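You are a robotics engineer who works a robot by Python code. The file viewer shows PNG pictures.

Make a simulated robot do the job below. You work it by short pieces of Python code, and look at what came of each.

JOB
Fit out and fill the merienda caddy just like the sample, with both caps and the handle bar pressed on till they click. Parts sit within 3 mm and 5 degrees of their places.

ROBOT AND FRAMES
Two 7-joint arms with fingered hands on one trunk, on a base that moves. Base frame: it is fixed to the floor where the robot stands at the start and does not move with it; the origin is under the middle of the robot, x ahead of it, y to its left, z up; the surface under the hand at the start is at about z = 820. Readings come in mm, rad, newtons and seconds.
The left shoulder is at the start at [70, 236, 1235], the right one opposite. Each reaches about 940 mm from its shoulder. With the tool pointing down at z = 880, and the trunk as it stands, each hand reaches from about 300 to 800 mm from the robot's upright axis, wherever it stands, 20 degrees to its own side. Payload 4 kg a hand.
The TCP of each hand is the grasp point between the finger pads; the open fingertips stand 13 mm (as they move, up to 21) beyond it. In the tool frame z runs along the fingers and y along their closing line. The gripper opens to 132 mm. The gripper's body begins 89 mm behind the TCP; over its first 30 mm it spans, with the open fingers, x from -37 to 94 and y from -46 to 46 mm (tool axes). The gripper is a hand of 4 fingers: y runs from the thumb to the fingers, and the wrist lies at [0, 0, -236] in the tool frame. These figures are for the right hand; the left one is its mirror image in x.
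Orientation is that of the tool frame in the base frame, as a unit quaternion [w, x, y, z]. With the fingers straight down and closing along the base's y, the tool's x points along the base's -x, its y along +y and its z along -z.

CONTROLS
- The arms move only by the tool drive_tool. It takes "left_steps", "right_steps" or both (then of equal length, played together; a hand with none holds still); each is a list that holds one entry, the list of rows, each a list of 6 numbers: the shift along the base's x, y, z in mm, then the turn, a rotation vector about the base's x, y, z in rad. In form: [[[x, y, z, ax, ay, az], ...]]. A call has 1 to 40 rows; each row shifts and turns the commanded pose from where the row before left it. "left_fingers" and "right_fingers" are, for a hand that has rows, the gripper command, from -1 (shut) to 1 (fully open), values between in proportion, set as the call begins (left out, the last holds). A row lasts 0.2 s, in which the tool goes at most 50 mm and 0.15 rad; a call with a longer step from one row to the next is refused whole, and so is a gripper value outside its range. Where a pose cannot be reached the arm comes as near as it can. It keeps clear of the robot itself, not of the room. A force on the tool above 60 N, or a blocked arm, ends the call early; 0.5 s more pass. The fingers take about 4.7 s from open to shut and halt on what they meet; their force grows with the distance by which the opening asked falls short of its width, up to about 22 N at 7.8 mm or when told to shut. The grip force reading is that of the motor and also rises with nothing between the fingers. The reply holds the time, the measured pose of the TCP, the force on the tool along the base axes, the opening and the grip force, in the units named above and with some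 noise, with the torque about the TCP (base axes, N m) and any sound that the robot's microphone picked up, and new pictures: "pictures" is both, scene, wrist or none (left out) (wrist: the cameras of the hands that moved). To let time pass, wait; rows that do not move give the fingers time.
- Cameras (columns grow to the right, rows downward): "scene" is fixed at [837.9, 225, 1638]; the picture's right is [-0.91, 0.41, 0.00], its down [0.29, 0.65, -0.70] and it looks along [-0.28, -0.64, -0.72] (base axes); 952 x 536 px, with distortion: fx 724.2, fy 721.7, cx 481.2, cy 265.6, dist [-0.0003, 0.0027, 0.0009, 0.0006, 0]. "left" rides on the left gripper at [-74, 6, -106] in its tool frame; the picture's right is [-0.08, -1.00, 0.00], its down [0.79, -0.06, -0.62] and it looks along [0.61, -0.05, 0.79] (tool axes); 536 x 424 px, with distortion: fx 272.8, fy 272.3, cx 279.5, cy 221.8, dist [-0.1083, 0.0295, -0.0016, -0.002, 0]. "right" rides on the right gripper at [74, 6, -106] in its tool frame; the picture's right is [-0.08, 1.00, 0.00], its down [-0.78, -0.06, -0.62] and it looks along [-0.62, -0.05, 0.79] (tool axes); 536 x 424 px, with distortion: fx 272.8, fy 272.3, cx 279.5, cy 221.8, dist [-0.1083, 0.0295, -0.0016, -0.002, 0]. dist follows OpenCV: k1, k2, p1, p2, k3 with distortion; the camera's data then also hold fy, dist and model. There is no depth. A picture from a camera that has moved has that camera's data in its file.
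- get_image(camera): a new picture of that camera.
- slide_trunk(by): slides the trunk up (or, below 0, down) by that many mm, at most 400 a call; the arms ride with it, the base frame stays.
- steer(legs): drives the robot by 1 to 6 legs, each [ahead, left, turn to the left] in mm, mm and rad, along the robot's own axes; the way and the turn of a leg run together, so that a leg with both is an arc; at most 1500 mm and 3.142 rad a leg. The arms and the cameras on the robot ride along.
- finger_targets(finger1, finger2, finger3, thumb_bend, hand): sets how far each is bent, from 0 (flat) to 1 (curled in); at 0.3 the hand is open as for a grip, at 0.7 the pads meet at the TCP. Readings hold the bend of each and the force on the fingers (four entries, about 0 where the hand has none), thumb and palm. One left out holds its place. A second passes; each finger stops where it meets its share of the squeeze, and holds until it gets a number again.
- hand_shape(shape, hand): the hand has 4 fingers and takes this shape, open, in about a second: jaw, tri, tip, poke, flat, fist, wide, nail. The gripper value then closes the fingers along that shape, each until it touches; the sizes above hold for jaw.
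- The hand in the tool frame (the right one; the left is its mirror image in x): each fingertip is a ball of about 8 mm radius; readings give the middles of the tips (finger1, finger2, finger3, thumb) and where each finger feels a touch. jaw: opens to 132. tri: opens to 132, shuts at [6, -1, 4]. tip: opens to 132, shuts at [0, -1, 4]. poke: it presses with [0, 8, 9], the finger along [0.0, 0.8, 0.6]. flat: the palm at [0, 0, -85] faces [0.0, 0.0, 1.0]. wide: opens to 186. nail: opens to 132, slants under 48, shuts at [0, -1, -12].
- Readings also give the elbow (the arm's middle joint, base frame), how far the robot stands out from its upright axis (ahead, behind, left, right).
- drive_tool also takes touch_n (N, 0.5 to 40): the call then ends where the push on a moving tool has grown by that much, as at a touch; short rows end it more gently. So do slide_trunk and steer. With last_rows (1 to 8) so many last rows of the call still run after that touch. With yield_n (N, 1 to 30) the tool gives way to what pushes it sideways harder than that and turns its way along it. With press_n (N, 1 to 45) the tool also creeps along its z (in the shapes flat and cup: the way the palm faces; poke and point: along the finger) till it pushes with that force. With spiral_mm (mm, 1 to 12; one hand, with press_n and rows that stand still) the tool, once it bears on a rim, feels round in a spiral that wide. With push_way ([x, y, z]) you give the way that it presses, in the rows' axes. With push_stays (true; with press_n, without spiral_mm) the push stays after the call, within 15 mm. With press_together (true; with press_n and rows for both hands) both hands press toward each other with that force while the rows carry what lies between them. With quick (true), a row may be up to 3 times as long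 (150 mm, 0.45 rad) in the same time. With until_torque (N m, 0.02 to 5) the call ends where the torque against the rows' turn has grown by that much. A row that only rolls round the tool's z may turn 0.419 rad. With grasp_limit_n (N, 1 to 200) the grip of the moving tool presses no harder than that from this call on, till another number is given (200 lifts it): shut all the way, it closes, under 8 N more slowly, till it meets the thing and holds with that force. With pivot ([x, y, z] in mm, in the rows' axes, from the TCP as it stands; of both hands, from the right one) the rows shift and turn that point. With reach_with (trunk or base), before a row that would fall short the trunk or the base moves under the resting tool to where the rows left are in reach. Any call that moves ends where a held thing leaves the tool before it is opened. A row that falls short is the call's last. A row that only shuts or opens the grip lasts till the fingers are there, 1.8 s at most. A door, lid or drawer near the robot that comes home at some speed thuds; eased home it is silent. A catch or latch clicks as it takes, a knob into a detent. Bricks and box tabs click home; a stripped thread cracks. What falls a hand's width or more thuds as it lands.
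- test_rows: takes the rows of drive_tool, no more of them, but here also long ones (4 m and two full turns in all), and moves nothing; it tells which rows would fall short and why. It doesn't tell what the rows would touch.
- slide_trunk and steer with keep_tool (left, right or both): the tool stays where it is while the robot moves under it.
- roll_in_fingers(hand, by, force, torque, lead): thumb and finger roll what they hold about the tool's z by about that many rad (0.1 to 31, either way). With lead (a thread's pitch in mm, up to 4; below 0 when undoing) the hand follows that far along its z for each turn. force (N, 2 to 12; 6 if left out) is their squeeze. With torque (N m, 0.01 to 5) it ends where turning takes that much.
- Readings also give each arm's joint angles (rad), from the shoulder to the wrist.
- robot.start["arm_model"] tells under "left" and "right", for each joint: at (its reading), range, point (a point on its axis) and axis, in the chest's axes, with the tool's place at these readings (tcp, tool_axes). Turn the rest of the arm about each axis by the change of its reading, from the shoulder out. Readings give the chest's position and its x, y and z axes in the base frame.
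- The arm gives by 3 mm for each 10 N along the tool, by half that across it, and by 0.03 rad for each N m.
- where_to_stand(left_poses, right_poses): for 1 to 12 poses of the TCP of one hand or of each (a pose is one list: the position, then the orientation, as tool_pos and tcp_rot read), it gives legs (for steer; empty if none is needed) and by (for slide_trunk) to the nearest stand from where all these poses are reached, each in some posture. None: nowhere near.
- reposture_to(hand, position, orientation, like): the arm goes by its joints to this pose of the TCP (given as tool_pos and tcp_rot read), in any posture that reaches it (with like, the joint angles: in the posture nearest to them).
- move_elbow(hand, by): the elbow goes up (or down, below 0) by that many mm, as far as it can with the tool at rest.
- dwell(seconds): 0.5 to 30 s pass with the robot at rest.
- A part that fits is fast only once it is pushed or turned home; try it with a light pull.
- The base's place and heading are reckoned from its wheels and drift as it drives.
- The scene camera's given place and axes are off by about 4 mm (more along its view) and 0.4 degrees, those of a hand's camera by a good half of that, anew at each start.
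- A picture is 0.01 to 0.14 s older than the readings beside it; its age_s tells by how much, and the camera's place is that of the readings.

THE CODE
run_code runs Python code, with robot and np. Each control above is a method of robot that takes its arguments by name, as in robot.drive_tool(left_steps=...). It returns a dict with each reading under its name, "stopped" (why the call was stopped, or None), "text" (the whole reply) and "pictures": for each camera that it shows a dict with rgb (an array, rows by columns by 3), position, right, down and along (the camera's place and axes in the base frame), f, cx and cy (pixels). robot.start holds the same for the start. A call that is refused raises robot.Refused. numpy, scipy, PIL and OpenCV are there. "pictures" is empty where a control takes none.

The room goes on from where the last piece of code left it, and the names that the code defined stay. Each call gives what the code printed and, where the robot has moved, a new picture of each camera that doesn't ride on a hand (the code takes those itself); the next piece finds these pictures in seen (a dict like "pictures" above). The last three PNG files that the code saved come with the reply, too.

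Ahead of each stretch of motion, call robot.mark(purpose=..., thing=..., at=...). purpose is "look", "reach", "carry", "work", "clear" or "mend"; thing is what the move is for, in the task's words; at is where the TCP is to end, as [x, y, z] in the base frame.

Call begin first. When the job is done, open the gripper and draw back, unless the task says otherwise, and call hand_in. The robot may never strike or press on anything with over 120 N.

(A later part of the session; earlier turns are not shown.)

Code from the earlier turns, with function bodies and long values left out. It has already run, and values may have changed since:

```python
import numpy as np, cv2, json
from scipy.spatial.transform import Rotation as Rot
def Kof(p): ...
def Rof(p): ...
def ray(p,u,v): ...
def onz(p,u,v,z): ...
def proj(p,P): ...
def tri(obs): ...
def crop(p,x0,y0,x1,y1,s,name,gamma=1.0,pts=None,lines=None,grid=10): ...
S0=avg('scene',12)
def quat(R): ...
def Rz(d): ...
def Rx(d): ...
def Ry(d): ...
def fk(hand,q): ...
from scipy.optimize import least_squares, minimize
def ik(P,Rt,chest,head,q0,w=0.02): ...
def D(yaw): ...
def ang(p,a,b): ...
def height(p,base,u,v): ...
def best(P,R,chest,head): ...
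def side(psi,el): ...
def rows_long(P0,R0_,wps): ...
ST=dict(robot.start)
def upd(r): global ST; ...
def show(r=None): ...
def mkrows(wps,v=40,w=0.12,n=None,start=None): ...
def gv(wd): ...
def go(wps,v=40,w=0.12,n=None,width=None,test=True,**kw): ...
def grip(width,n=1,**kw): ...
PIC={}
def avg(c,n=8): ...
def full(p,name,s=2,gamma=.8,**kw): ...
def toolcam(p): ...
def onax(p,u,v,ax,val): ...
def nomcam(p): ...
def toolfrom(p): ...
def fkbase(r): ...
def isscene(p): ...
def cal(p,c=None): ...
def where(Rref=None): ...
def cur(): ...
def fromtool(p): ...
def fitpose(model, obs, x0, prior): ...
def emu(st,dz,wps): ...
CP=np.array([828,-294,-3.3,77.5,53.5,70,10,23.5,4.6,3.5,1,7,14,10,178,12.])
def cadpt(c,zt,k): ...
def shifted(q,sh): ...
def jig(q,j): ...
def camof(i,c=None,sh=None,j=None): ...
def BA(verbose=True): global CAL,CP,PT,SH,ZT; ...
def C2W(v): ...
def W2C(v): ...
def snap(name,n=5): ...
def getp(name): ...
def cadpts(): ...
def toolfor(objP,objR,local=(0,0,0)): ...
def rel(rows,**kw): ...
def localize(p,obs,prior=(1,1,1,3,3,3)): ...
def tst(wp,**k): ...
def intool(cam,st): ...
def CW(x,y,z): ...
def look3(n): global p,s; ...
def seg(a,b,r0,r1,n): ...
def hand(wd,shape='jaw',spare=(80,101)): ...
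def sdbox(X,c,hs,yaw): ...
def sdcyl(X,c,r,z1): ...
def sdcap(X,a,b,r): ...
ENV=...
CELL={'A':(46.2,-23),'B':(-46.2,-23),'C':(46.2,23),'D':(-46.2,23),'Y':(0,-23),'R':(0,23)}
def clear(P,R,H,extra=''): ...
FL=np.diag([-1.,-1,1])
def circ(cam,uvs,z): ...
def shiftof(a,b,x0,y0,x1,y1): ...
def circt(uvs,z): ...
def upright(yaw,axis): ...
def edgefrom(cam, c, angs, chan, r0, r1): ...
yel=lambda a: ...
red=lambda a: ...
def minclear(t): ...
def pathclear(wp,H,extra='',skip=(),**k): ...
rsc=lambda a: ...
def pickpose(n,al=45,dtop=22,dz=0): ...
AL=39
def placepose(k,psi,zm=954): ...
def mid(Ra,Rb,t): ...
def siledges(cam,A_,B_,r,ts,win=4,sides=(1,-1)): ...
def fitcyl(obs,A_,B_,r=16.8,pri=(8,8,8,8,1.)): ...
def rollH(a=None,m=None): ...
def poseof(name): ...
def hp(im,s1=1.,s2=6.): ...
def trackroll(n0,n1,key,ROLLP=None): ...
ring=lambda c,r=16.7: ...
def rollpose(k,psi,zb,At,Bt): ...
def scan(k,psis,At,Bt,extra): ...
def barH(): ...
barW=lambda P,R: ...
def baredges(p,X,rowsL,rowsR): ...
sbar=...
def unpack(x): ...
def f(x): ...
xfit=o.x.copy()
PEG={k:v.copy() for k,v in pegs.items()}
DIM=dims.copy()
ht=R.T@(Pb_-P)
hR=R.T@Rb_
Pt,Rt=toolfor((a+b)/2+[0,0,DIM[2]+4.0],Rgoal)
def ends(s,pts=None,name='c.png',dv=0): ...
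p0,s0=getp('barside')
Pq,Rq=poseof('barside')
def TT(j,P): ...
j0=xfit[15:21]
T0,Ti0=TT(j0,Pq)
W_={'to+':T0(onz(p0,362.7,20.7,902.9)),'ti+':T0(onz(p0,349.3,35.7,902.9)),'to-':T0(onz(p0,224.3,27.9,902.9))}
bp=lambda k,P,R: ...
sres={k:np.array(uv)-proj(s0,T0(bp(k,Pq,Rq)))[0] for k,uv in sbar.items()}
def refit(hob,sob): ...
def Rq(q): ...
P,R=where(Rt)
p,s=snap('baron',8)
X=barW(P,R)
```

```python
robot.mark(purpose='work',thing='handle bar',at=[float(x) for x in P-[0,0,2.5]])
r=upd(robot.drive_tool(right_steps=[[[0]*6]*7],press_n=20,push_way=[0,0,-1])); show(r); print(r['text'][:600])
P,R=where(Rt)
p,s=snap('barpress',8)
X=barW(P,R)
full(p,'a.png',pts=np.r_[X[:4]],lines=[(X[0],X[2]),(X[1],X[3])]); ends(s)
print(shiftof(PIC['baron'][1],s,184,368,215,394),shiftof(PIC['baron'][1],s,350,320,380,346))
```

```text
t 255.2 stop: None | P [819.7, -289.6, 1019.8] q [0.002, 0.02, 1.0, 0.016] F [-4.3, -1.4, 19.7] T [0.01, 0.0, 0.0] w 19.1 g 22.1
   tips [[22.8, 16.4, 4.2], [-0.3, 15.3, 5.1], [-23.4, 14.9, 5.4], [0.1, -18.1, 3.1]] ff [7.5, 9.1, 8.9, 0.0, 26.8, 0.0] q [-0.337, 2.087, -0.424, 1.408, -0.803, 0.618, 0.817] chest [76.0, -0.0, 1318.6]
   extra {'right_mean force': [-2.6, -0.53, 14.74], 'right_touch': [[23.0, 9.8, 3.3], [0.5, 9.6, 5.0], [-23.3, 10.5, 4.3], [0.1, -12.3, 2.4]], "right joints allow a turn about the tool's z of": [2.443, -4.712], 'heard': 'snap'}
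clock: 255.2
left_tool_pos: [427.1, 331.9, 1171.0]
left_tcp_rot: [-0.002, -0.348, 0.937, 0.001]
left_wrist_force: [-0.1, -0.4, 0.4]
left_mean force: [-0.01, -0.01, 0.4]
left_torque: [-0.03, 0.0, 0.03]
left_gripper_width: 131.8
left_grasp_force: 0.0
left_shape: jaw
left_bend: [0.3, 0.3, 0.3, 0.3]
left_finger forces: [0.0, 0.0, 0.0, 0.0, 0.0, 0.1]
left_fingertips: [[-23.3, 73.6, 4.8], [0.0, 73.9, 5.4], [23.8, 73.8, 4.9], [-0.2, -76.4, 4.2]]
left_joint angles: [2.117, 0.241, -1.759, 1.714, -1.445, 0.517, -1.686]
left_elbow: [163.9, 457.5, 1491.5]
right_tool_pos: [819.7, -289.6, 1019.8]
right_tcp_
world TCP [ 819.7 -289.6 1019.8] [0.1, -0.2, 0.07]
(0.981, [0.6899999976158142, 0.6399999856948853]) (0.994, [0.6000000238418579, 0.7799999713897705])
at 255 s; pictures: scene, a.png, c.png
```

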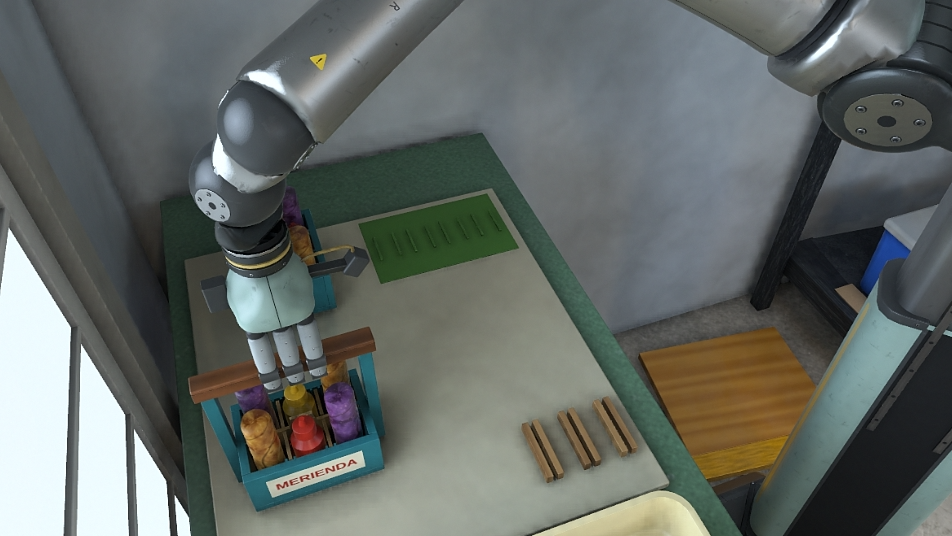

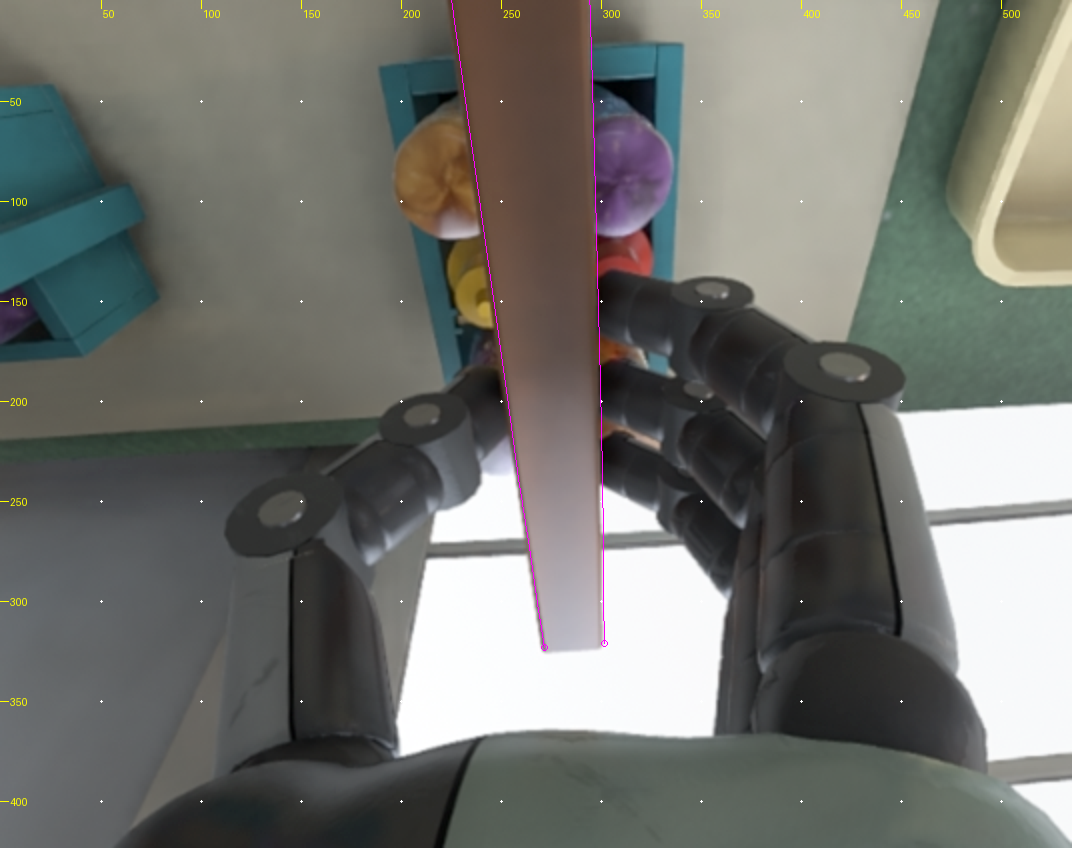

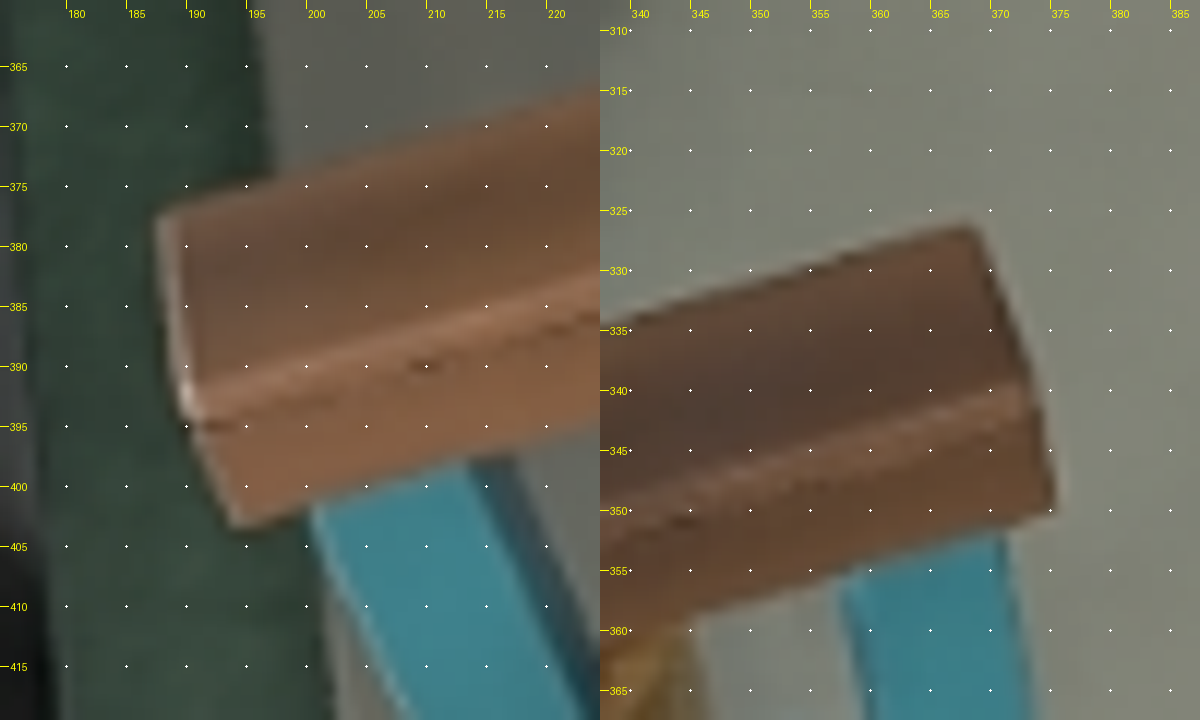

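```python
robot.mark(purpose='work',thing='handle bar',at=[float(x) for x in P+[0,0,2.5]])
r=rel([[0,0,1.4]]*4+[[0,0,0]]*3)
P,R=where(Rt)
```

```text
t 256.7 stop: None | P [819.6, -289.7, 1020.2] q [0.003, 0.02, 1.0, 0.016] F [-1.0, -0.2, 8.6] T [-0.01, 0.02, 0.01] w 19.2 g 22.3
   tips [[22.8, 16.4, 4.2], [-0.3, 15.3, 5.1], [-23.4, 14.9, 5.4], [0.1, -18.1, 3.1]] ff [7.2, 8.3, 8.5, 0.0, 24.4, 0.0] q [-0.316, 2.087, -0.436, 1.421, -0.806, 0.609, 0.819] chest [78.6, -0.3, 1316.4]
   extra {'right_mean force': [-1.32, -0.52, 9.57], 'right_touch': [[22.7, 10.4, 4.1], [0.0, 9.2, 4.7], [-23.2, 10.1, 4.1], [-0.1, -12.5, 2.6]], "right joints allow a turn about the tool's z of": [2.443, -4.712]}
world TCP [ 819.6 -289.7 1020.2] [0.1, -0.31, 0.06]
at 257 s; pictures: scene
```

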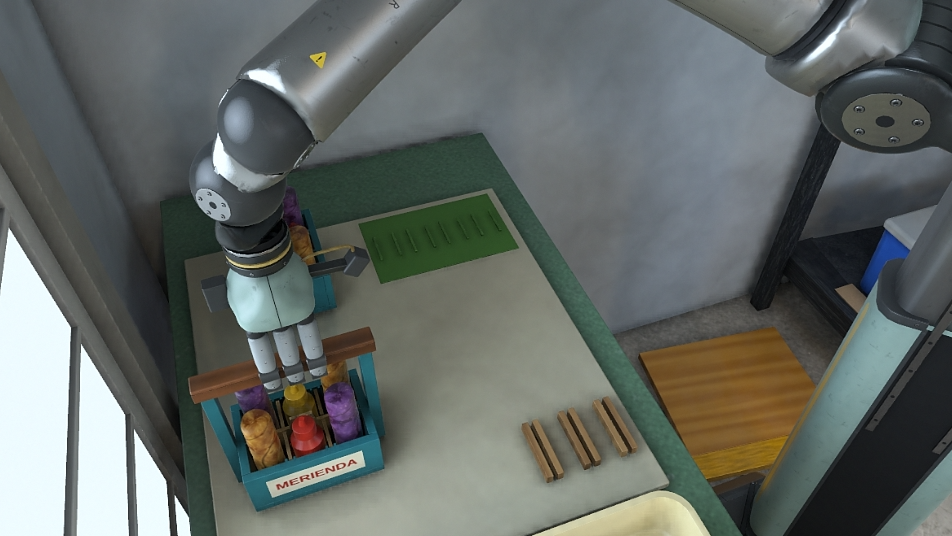

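```python
r=rel([[0,0,1.45]]*5+[[0,0,0]]*4)
P,R=where(Rt)
p,s=snap('barpull',8)
ends(s)
for nm in ('baron','barpress'):
    print(nm,shiftof(PIC[nm][1],s,184,368,215,394),shiftof(PIC[nm][1],s,350,320,380,346),'caddy',shiftof(PIC[nm][1],s,250,452,386,512))
```

```text
t 258.7 stop: None | P [819.6, -291.3, 1021.7] q [0.001, 0.02, 1.0, 0.016] F [-2.7, -0.8, -4.4] T [-0.03, 0.01, 0.03] w 18.7 g 22.4
   tips [[22.8, 16.4, 4.2], [-0.7, 15.9, 5.0], [-23.4, 14.9, 5.4], [0.1, -18.1, 3.1]] ff [6.2, 7.0, 7.3, 0.0, 21.9, 0.1] q [-0.309, 2.091, -0.438, 1.428, -0.812, 0.611, 0.819] chest [80.3, -0.8, 1317.7]
   extra {'right_mean force': [-1.87, -0.56, -3.17], 'right_touch': [[22.7, 10.5, 4.0], [0.1, 9.8, 5.9], [-22.6, 9.5, 4.7], [-0.7, -11.9, 3.1]], "right joints allow a turn about the tool's z of": [2.443, -4.712]}
world TCP [ 819.6 -291.3 1021.7] [0.1, -0.08, 0.07]
baron (0.906, [0.3499999940395355, 0.7900000214576721]) (0.966, [0.2800000011920929, 0.6800000071525574]) caddy (0.997, [-0.14000000059604645, 0.009999999776482582])
barpress (0.966, [-0.33000001311302185, 0.15000000596046448]) (0.971, [-0.38999998569488525, -0.10000000149011612]) caddy (0.998, [-0.14000000059604645, -0.0])
at 259 s; pictures: scene, c.png
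```

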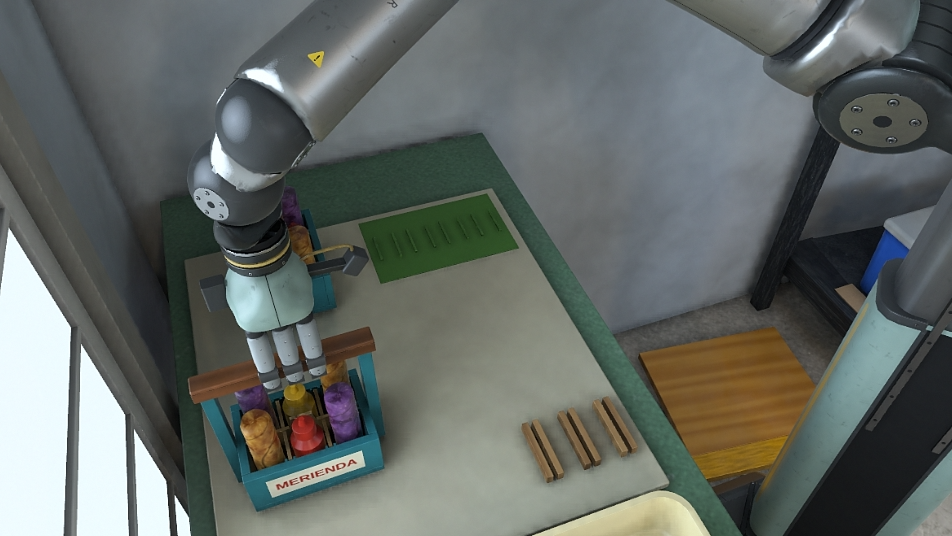

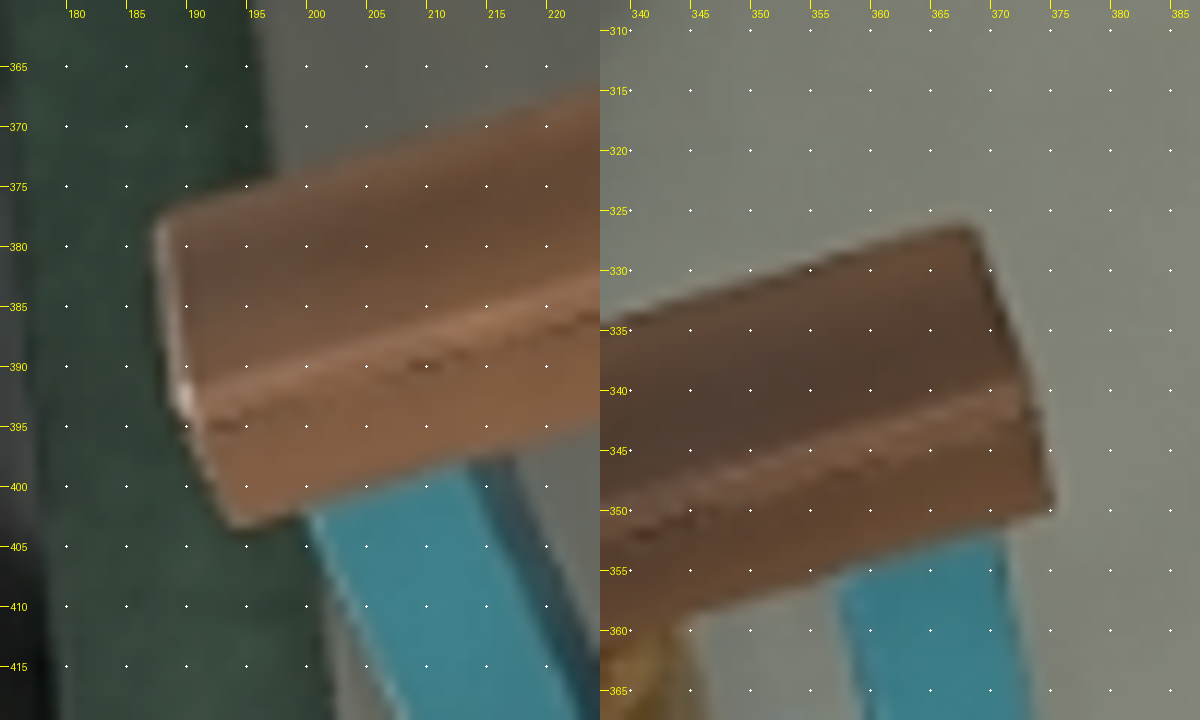

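```python
Pend=np.array([700,-255,1085.])
robot.mark(purpose='clear',thing='handle bar',at=[float(x) for x in Pend])
r=rel([[-.3,0,-.8],[0,0,-.7]]+[[0,0,0]]*5,width=48)
P,R=cur()
H=hand(ST['right_gripper_width'],'jaw')
ENV['bar']=lambda X:np.linalg.norm(np.maximum(np.abs((X-CW(0,0,1014.8))@Rz(CP[2]))-[96.3,11,9],0),axis=1)
wp=[(P+[0,0,38],R),(P+[-25,10,66],R),(Pend,R)]
print(tst(wp,v=20)); print(pathclear(wp,H,'YRABCD',v=20))
wp2=[(P+[0,0,38],R),(P+[-20,-10,66],R),(np.array([700,-370,1085.]),R)]
print(tst(wp2,v=20)); print(pathclear(wp2,H,'YRABCD',v=20))
```

```text
t 262.2 stop: None | P [820.1, -291.3, 1021.7] q [0.001, 0.02, 1.0, 0.016] F [0.6, -0.5, 0.2] T [0.02, 0.03, -0.01] w 48.1 g 0.0
   tips [[23.7, 32.6, 6.2], [0.1, 32.2, 5.1], [-22.6, 32.0, 5.1], [-0.3, -34.2, 2.9]] ff [0.1, 0.0, 0.0, 0.1, 0.0, 0.1] q [-0.311, 2.091, -0.436, 1.424, -0.812, 0.613, 0.819] chest [80.1, -0.3, 1317.8]
   extra {'right_mean force': [0.09, -0.04, -0.22], "right joints allow a turn about the tool's z of": [2.443, -4.712]}
(11, 'every row is in reach')
13:bar 13:bar 19:bar 33:bar 46:bar 50:bar 50:bar 49:bar 49:bar 51:bar 54:bar
13
(12, 'every row is in reach')
13:bar 13:bar 19:bar 34:bar 48:bar 52:bar 52:bar 51:bar 52:bar 54:bar 58:bar 62:bar
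13
at 262 s; pictures: scene
```

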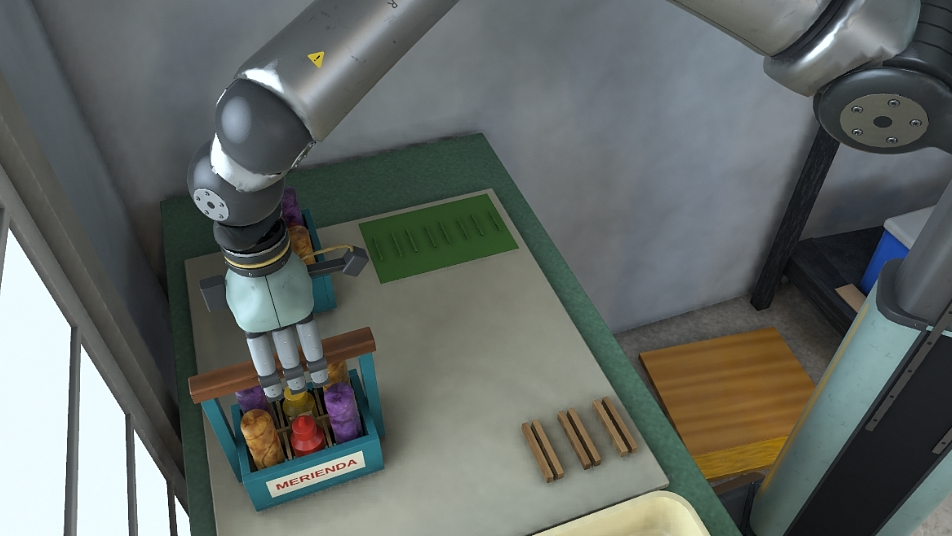

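```python
Pend=np.array([690,-410,1090.])
wp=[(P+[0,0,38],R),(P+[-20,-15,68],R),(Pend,R)]
assert pathclear(wp,hand(132,'jaw'),'YRABCD',v=20)>=10 and pathclear(wp,H,'YRABCD',v=20)>=10
robot.mark(purpose='clear',thing='handle bar',at=[float(x) for x in Pend])
r=go(wp,v=20,n=15,width=132)
p,s=snap('final',8)
tops=np.concatenate([ring(CW(*CELL[k],965),15.5) for k in 'ABCD'])
full(p,'a.png',pts=np.r_[[CW(*CELL[k],968) for k in 'ABCD'],[CW(*CELL[k],945) for k in 'YR']]); crop(s,160,130,420,520,3,'b.png',.8,grid=50); crop(s,180,315,395,520,5,'c.png',.8,grid=50,pts=np.r_[tops,[CW(*CELL[k],945) for k in 'YR']])
print('caddy',shiftof(S0,s,250,462,386,512),'sample',shiftof(S0,s,250,280,340,330))
print('bar',shiftof(PIC['barpress'][1],s,184,368,215,394),shiftof(PIC['barpress'][1],s,350,320,380,346))
for nm,b in {'C':(238,405,285,465),'D':(322,380,362,440),'R':(290,412,325,455),'Y':(282,392,314,414)}.items(): print(nm,shiftof(PIC['barpre'][1],s,*b))
```

```text
47:bar 51:bar 57:bar 64:bar 69:bar 66:bar 61:bar 57:bar 55:bar 56:bar 56:bar 57:bar 62:bar 67:bar
13:bar 13:bar 18:bar 33:bar 47:bar 54:bar 54:bar 54:bar 55:bar 59:bar 66:bar 75:bar 86:bar 93:bar
t 265.5 stop: None | P [690.9, -407.9, 1090.6] q [0.001, 0.02, 1.0, 0.016] F [0.5, 0.4, 1.0] T [0.01, 0.02, 0.01] w 131.7 g 0.1
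   tips [[23.5, 74.1, 5.1], [0.9, 74.1, 5.4], [-23.3, 73.7, 5.0], [-0.2, -75.6, 3.8]] ff [0.0, 0.0, 0.1, 0.0, 0.1, 0.0] q [0.332, 2.339, -1.094, 1.74, -0.794, 0.63, 0.625] chest [78.8, -1.6, 1317.5]
   extra {"right joints allow a turn about the tool's z of": [2.618, -4.189]}
caddy (0.979, [0.07000000029802322, 0.18000000715255737]) sample (0.917, [-0.03999999910593033, 0.17000000178813934])
bar (0.995, [0.05000000074505806, 0.019999999552965164]) (0.95, [0.25999999046325684, 0.10000000149011612])
C (0.992, [0.019999999552965164, 0.14000000059604645])
D (0.978, [0.09000000357627869, 0.1899999976158142])
R (0.985, [0.019999999552965164, 0.05000000074505806])
Y (0.989, [0.019999999552965164, 0.07000000029802322])
at 266 s; pictures: scene, a.png, b.png, c.png
```

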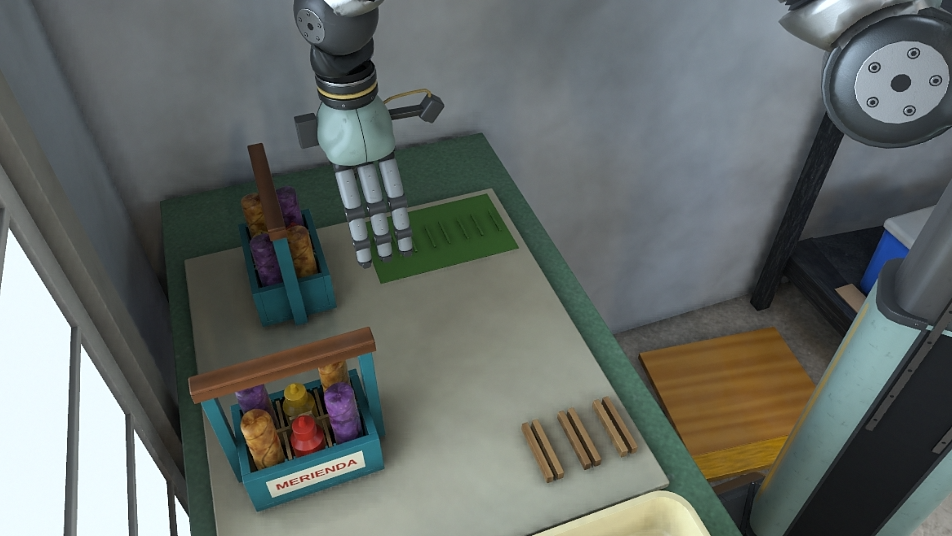

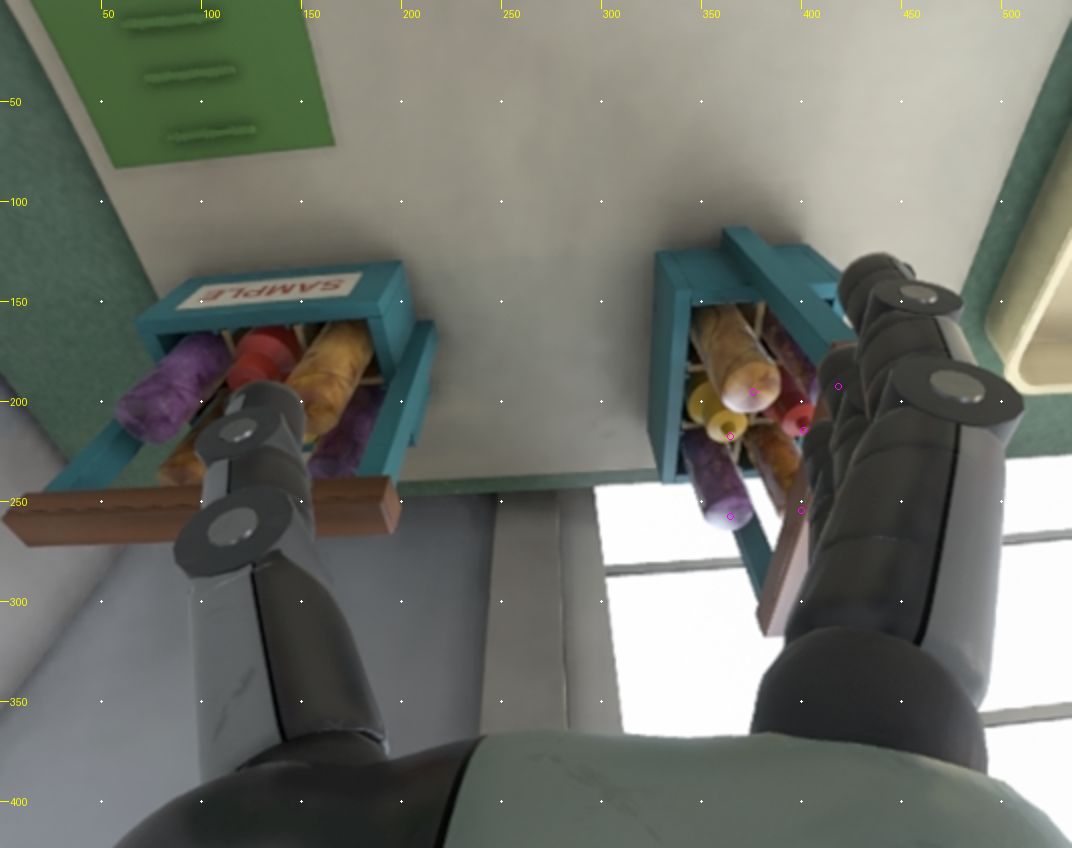

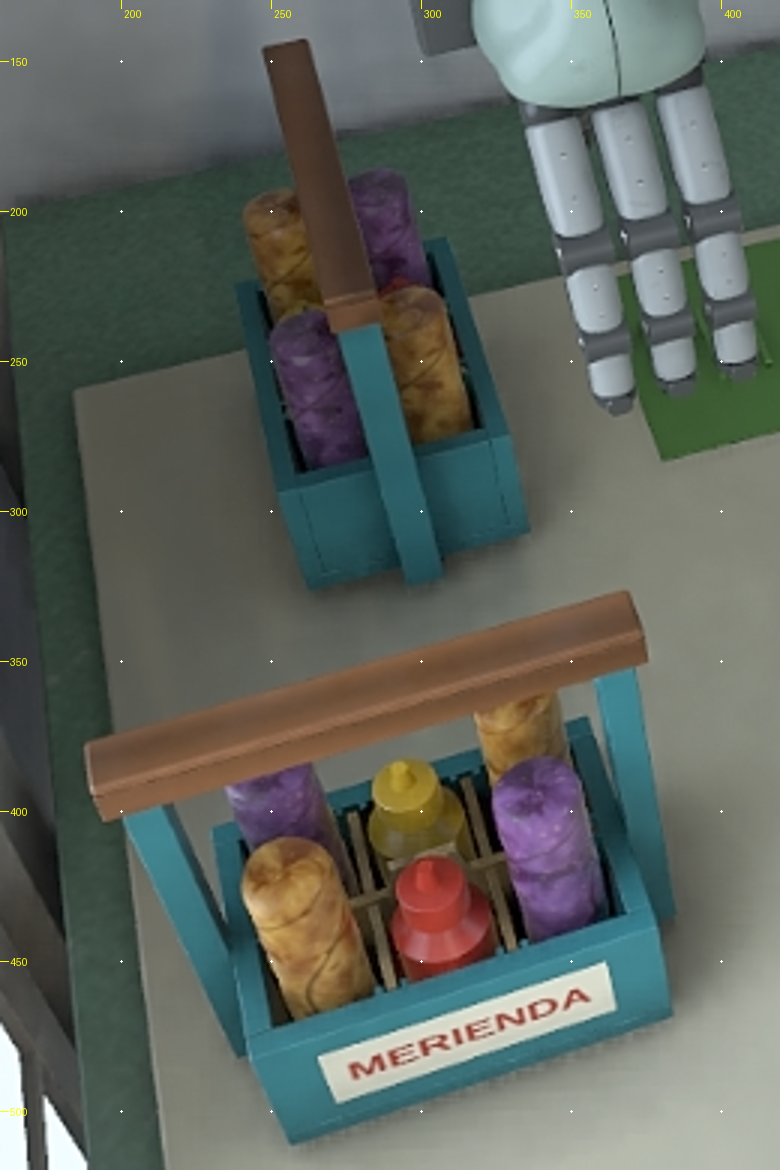

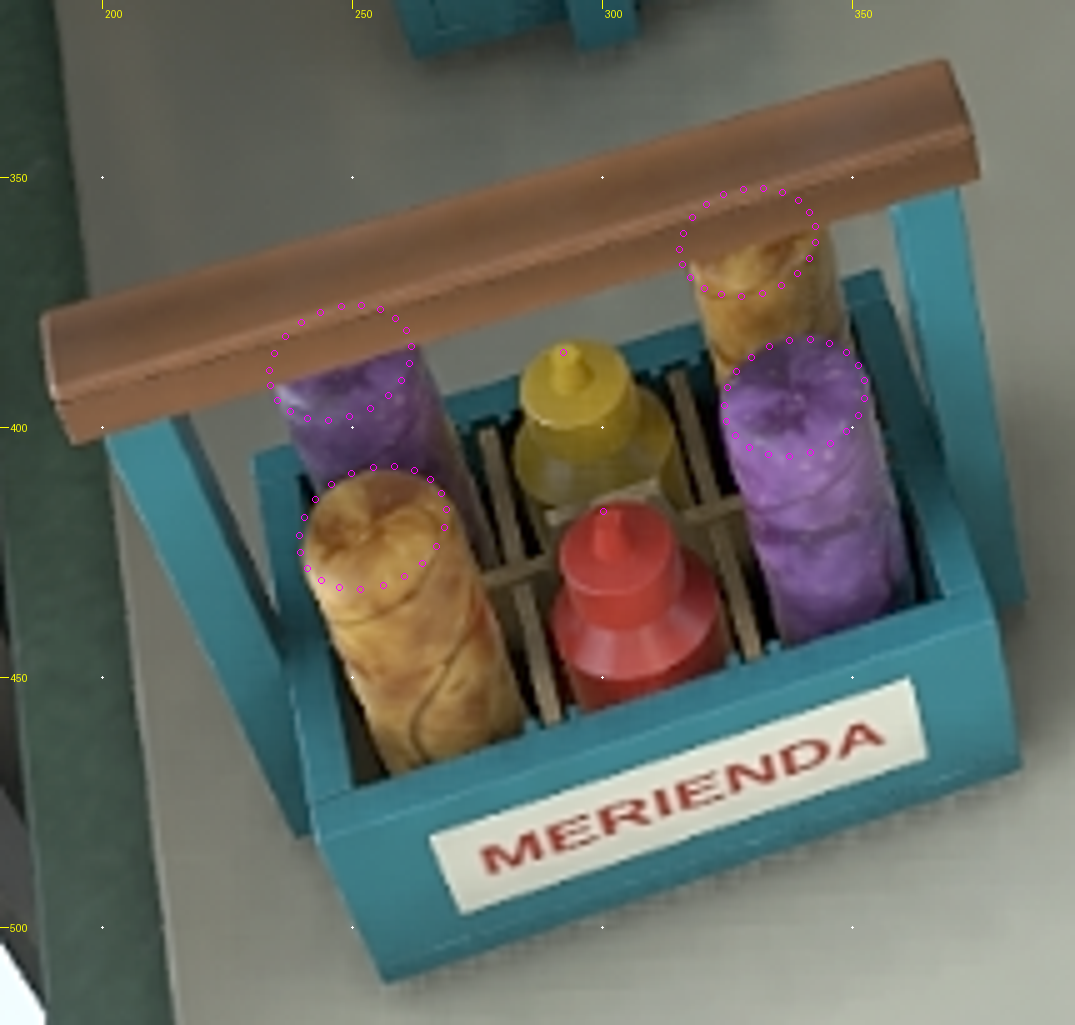

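```python
pb,sb=getp('baron')
pl=localize(pb,{('to',-1,1):(340.6,21.5),('ti',-1,1):(326.7,38.3),('to',-1,-1):(190.6,32.8),('ti',-1,-1):(206.6,47.2)},prior=(.3,.3,.3,1.5,1.5,1.5))
for k,uvs in {'B':[(198.3,86),(201,72),(208,61),(201.5,101),(210,112),(222,116.5),(233,117)],'D':[(335,82),(332,70),(322,59),(332,98),(323,110),(311,115.5),(301,116)]}.items():
    c=circ(pl,uvs,965); print(k,c,'off',(c[:2]-CW(*CELL[k],0)[:2]).round(1))
ob={(-1,-1,0):(187.3,377.4),(-1,1,1):(193.9,403.8),(1,-1,0):(368.9,326.0),(1,1,1):(375.6,350.4)}
def f(x):
    Rb_=Rz(x[3])@Ry(x[4])@D(-3.05); c=(PEG[1]+PEG[-1])/2; c=np.array([c[0]+x[0],c[1]+x[1],1005.8+DIM[2]+x[2]])
    return np.r_[np.concatenate([(proj(s,c+Rb_@(np.array(k)*DIM))[0]+sres[k]-uv)/.3 for k,uv in ob.items()]),x[1]/.2,x[3]/.1]
print('bar dx,dy,gap,yaw,pitch',least_squares(f,np.zeros(5)).x.round(2).tolist())
crop(pl,180,10,350,175,6,'a.png',.8,grid=10,pts=np.concatenate([ring(CW(*CELL[k],965),16) for k in 'BD']))
```

```text
jig [-0.3 -0.2 -0.1 -0.7  0.9  0.8] res [-0.2  0.1 -0.2 -0.5 -0.1  0.3  0.1 -0.3]
B [ 777.3 -313.1   16.7    0.4] off [-2.6 -1. ]
D [ 782.  -267.7   16.9    0.1] off [-0.3 -1.5]
bar dx,dy,gap,yaw,pitch [0.31, -0.01, 0.17, -0.0, -0.41]
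at 266 s; pictures: a.png
```

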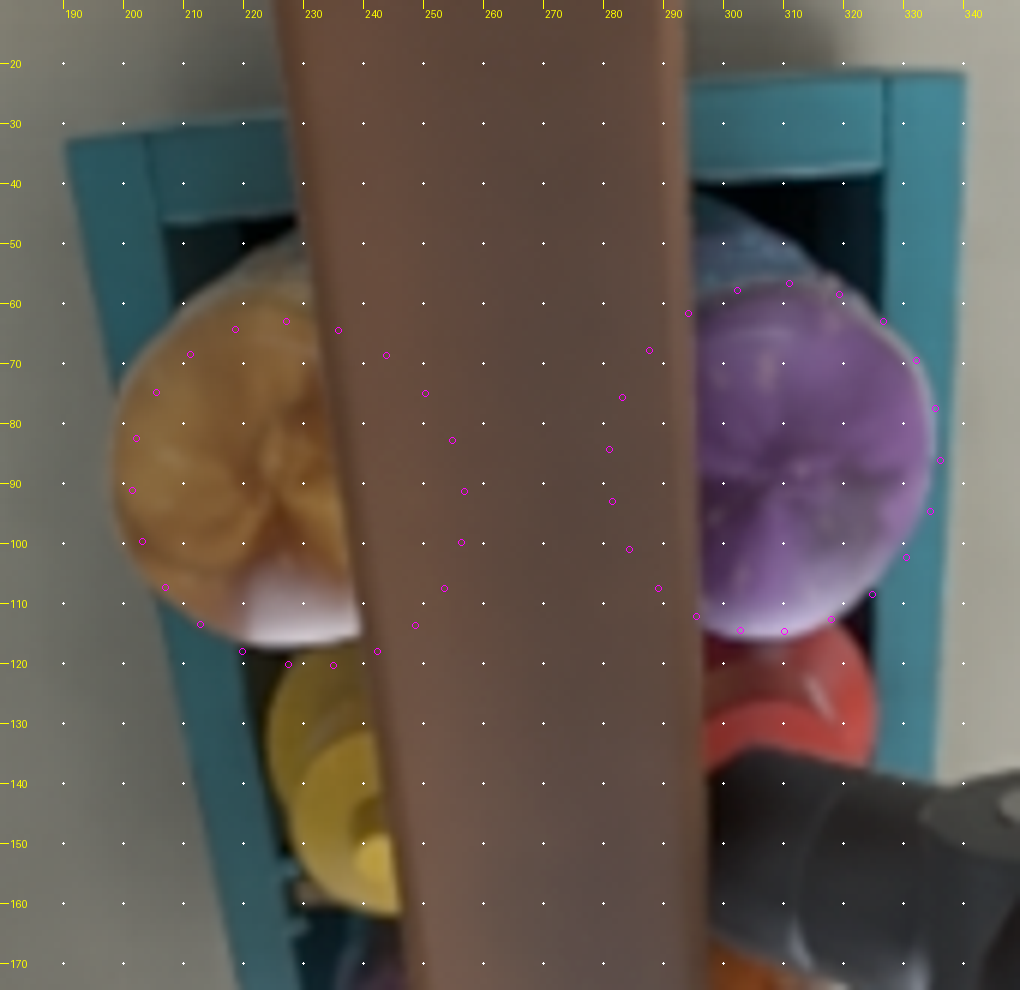

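```python
p1,_=getp('r4rel'); p2,s2=getp('barpre'); p3,s3=getp('final')
crop(p1,200,60,360,245,6,'a.png',.7,grid=10); crop(p2,20,110,200,300,6,'b.png',.7,grid=10); crop(p3,315,110,425,270,7,'c.png',.7,grid=10)
```

```text
at 266 s; pictures: a.png, b.png, c.png
```

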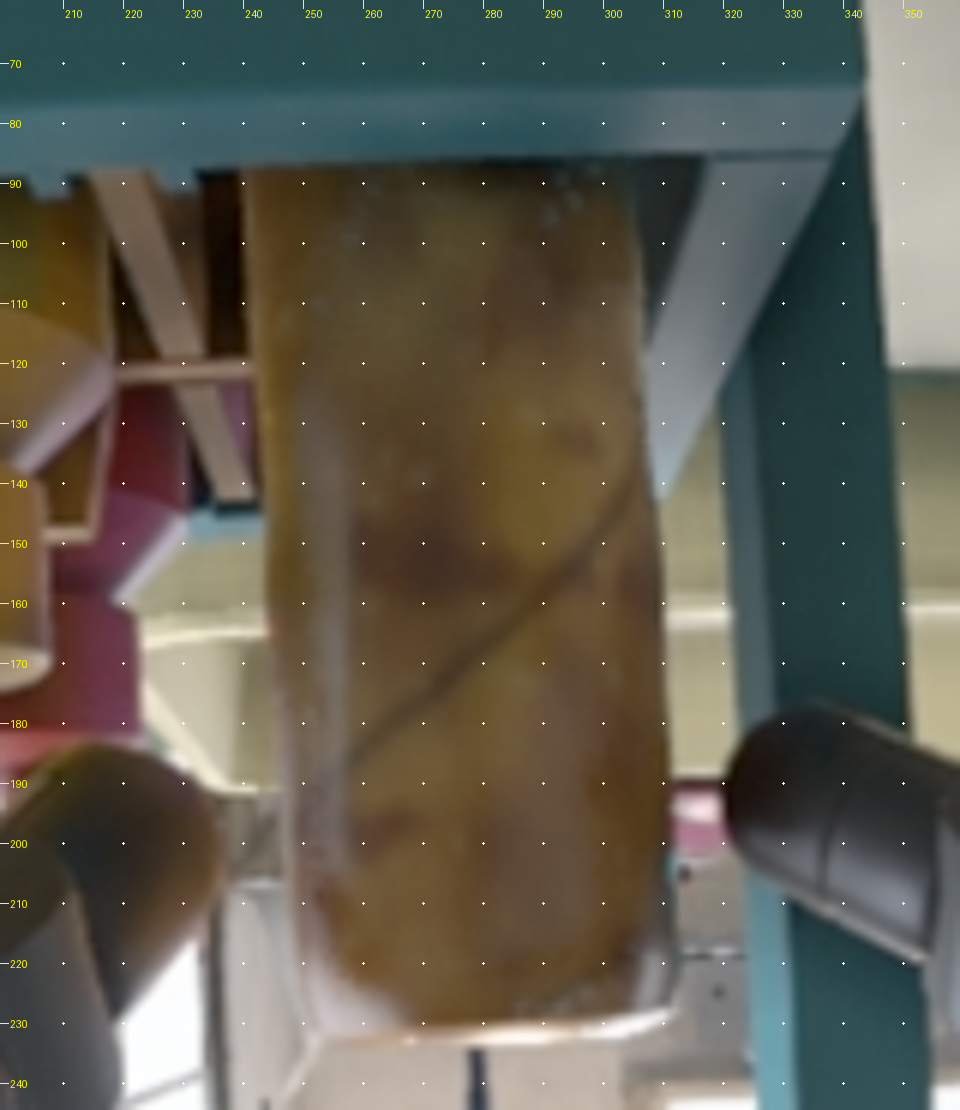

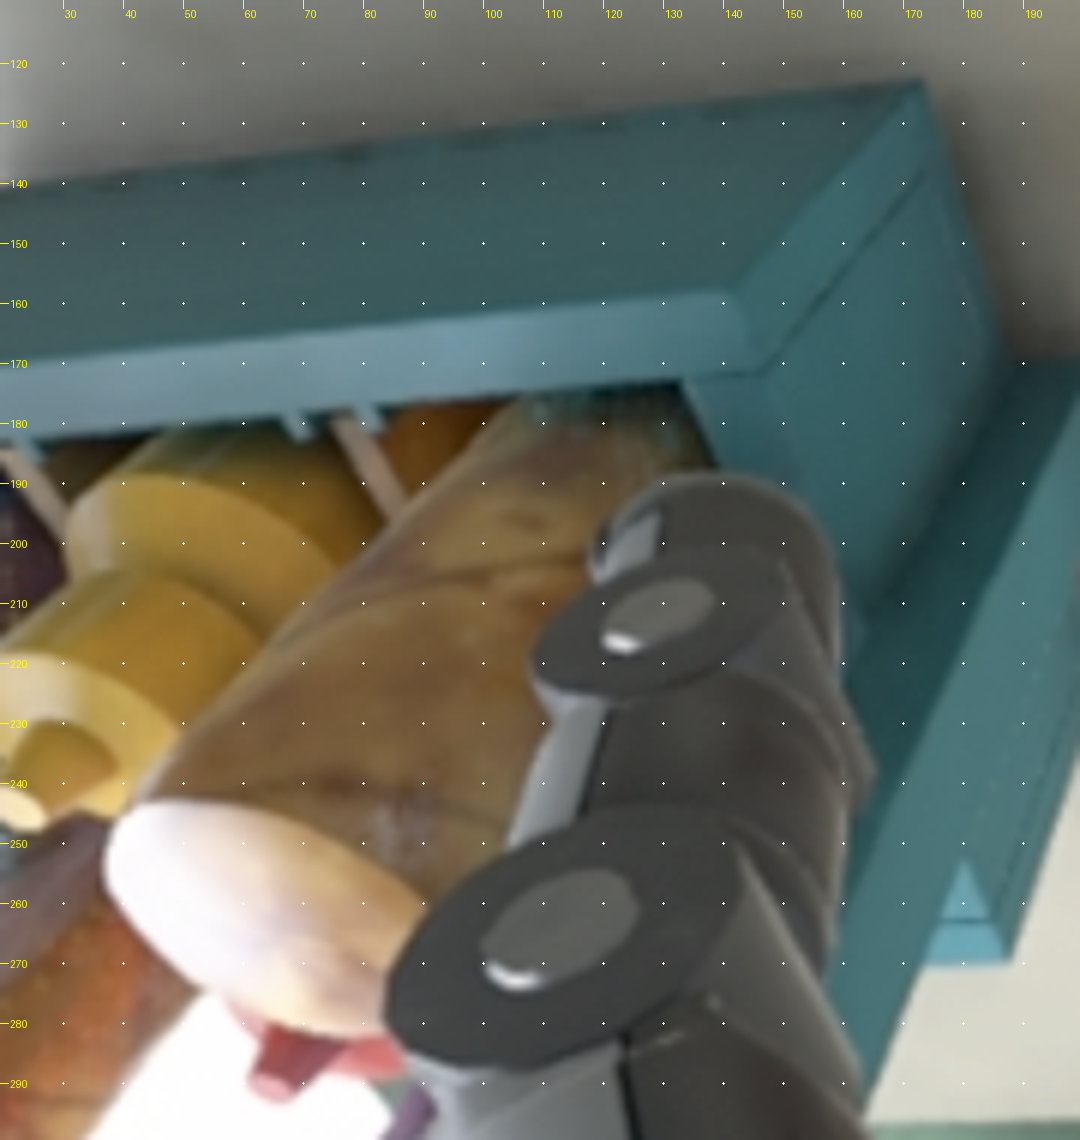

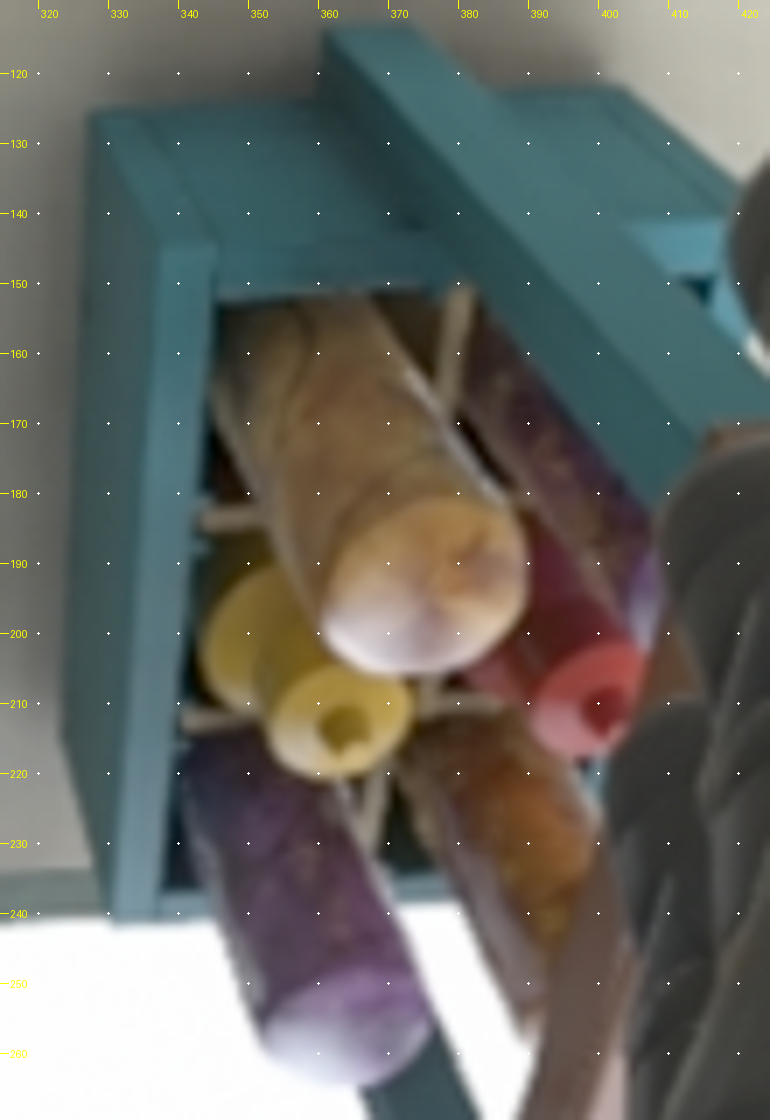

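```python
pr=(.4,.4,.4,2,2,2)
q1=localize(p1,{('to',-1,-1):(343.3,73.8),('ti',-1,-1):(317,85.3),('ry',-1,-1,-1):(229.5,91),('ry',-1,-1,1):(208.3,91.6),('to',-1,1):(308.3,145.3),('pg',-1):(342.8,314.5),('pg',1):(66.5,325)},prior=pr)
q2=localize(p2,{('to',-1,-1):(141,157.6),('ti',-1,-1):(133,172.6),('bo',-1,-1):(173.5,122.5),('to',-1,1):(187.7,270),('ry',-1,-1,-1):(82,181.3),('ry',-1,-1,1):(70.3,182.3)},prior=pr)
q3=localize(p3,{('to',-1,-1):(337.7,144.4),('ti',-1,-1):(345.3,152.6),('bo',-1,-1):(327,125),('to',1,-1):(330.5,241.6),('ti',1,-1):(337.5,236.9)},prior=pr)
Ac,Bc=CW(*CELL['B'],969)+[-1.5,-.5,0],CW(*CELL['B'],840)+[-1.5,-.5,0]
obs=[(q1,siledges(q1,Ac,Bc,16.4,np.arange(8,64,4),win=3)),(q3,siledges(q3,Ac,Bc,16.4,np.arange(8,70,4),win=2)),(s2,siledges(s2,Ac,Bc,16.4,np.arange(8,55,5),win=2)),(q2,[(104,177),(92,189),(84,197),(73,208),(63,218),(49,232)])]
rays=[(c['position'],ray(c,*e)) for c,es in obs for e in es]
def f(x):
    res=[]
    for o_,d_ in rays:
        n=np.cross(d_,[0,0,1.]); n/=np.linalg.norm(n); res.append((abs((CW(*CELL['B'],0)+[x[0],x[1],0]-o_)@n)-x[2])/.4)
    return res
o=least_squares(f,[0,0,16.4],loss='soft_l1'); print('roll B offset, radius',o.x.round(2).tolist(),'median res',np.median(np.abs(f(o.x)))*.4)
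```

```text
jig [-0.2 -0.5 -0.3 -0.  -0.8  1. ] res [ 1.2 -1.4  0.1 -0.9 -0.3  0.7 -0.3  1.1  0.3  1.1 -1.3 -0.6  0.2  0.1]
jig [-0.3 -0.1 -0.4 -1.4  1.   1.8] res [-0.  -0.2 -0.2 -0.4  0.  -0.2  0.2 -0.4  0.3  0.3  0.   0.5]
jig [-0.2 -0.5 -0.  -2.4 -0.1  0.1] res [-0.5  0.1 -0.3 -0.7  0.1 -0.1  0.1  0.7  0.1  0.1]
roll B offset, radius [-2.12, -1.84, 16.49] median res 0.21738740427212022
at 266 s; pictures: none, as the robot has not moved
```

```python
pA,_=getp('r2rel'); pC,_=getp('r1rel'); pD,_=getp('r3down'); pS,_=getp('barside')
qA=localize(pA,{('to',1,-1):(187.5,118),('ti',1,-1):(214,115.5),('ry',-1,-1,1):(384,44),('ry',-1,-1,-1):(414.5,31),('pg',1):(261.5,318)},prior=pr)
qC=localize(pC,{('to',1,1):(348.5,109.5),('ti',1,1):(326,107.5),('ry',1,-1,1):(197.5,18.5),('pg',1):(287,310)},prior=pr)
qS=localize(pS,{('to',-1,1):(362.7,20.7),('ti',-1,1):(349.3,35.7),('to',-1,-1):(224.3,27.9),('pg',-1):(317.2,4.1),('pg',1):(311.6,281.1)},prior=pr)
def vfit(k,views,r0=16.4,top=969):
    x=np.array([0,0,r0])
    for it in range(2):
        Ac,Bc=CW(*CELL[k],top)+[x[0],x[1],0],CW(*CELL[k],840)+[x[0],x[1],0]
        rays=[(c['position'],ray(c,*e)) for c,ts,sd,w in views for e in siledges(c,Ac,Bc,x[2],ts,win=w if it==0 else min(w,2.5),sides=sd)]
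        def f(x):
            res=[]
            for o_,d_ in rays:
                n=np.cross(d_,[0,0,1.]); n/=np.linalg.norm(n); res.append((abs((CW(*CELL[k],0)+[x[0],x[1],0]-o_)@n)-x[2])/.4)
            return np.r_[res,x[:2]/5,(x[2]-r0)/1]
        x=least_squares(f,x,loss='soft_l1').x
    print(k,x.round(2).tolist(),'off',np.hypot(*x[:2]).round(1),'res',(np.median(np.abs(f(x)))*.4).round(2))
b=(1,-1)
vfit('A',[(q1,np.arange(8,60,4),b,4),(qA,np.arange(8,60,4),b,4),(q3,np.arange(8,60,4),b,2),(s2,np.arange(8,40,4),b,3)])
vfit('B',[(q1,np.arange(8,60,4),b,6),(q3,np.arange(8,66,4),b,3),(s2,np.arange(8,50,4),b,3)])
vfit('C',[(qC,np.arange(8,36,3),b,5),(s2,np.arange(8,66,4),b,3)])
vfit('Y',[(qA,np.arange(14,27,2),b,5),(qC,np.arange(14,20,1.5),b,4),(q1,np.arange(14,27,2),b,4),(s2,np.arange(14,22,2),b,3)],r0=12.5,top=945)
vfit('R',[(qC,np.arange(14,27,2),b,6),(s2,np.arange(14,22,2),b,3)],r0=12.5,top=945)
```

```text
jig [-0.1 -1.6 -1.5 -2.9  0.8 -1.1] res [-1.1 -0.9 -0.1  0.7  0.3 -0.1 -0.  -0.   0.2 -0.5]
jig [0.4 0.5 0.1 2.1 2.1 4.6] res [ 1.1  0.1  0.3  1.  -0.7 -0.1  0.4 -1.3]
jig [ 1.3  0.4 -0.5  1.3  1.8  2.1] res [-0.1 -0.3  0.  -0.6  0.4  0.1 -0.1  0.8  0.3 -0.2]
A [-1.34, -0.65, 16.59] off 1.5 res 0.35
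B [-2.3, -2.26, 16.5] off 3.2 res 0.23
C [-0.59, 1.49, 16.34] off 1.6 res 0.19
Y [-0.52, -0.16, 12.6] off 0.5 res 0.1
R [-0.27, 1.17, 12.6] off 1.2 res 0.18
at 266 s; pictures: none, as the robot has not moved
```

```python
offB=np.array([-2.25,-1.9,0])
Pold,Rold=poseof('r4rel')
Rb=side(-88,AL)@FL
Pg=CW(*CELL['B'],950)+offB-Rb@[0,-.6,4]; print(Pg,Pold)
P,R=cur()
wp=[(np.array([725,-375,1045.]),mid(R,Rb,.5)),(Pg+[-8,-20,58],mid(R,Rb,.86)),(Pg+[0,-3,34],Rb)]
print(tst(wp+[(Pg,Rb)],v=20,w=.11))
for wd in (132,80,43): pathclear(wp,hand(wd,'tip',(101,)),'YRABCD',v=20,w=.11,n=21)
pathclear([(Pg,Rb)],hand(43,'tip',(101,)),'YRACD',v=8,start=wp[-1])
```

```text
[ 777.2 -317.1  952.5] [ 778.4 -317.2  953.1]
(21, 'every row is in reach')
74:bar 74:bar 73:bar 68:sample 59:sample 51:sample 47:sample 45:sample 46:sample 50:sample 55:sample 56:bar 51:bar 46:bar 40:bar 36:bar 29:sample 15:sample 7:A 2:A 1:A
74:bar 74:bar 74:bar 75:bar 76:bar 73:bar 69:bar 65:bar 61:bar 57:bar 53:bar 47:bar 41:bar 35:bar 29:bar 25:bar 21:bar 15:sample 10:sample 10:sample 12:sample
74:bar 74:bar 74:bar 75:bar 76:bar 77:bar 75:bar 70:bar 65:bar 59:bar 54:bar 48:bar 42:bar 36:bar 31:bar 27:bar 23:bar 15:sample 10:sample 6:B 5:B
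13:sample 13:post- 12:post- 11:post- 9:Y 7:Y 6:Y
at 266 s; pictures: scene
```

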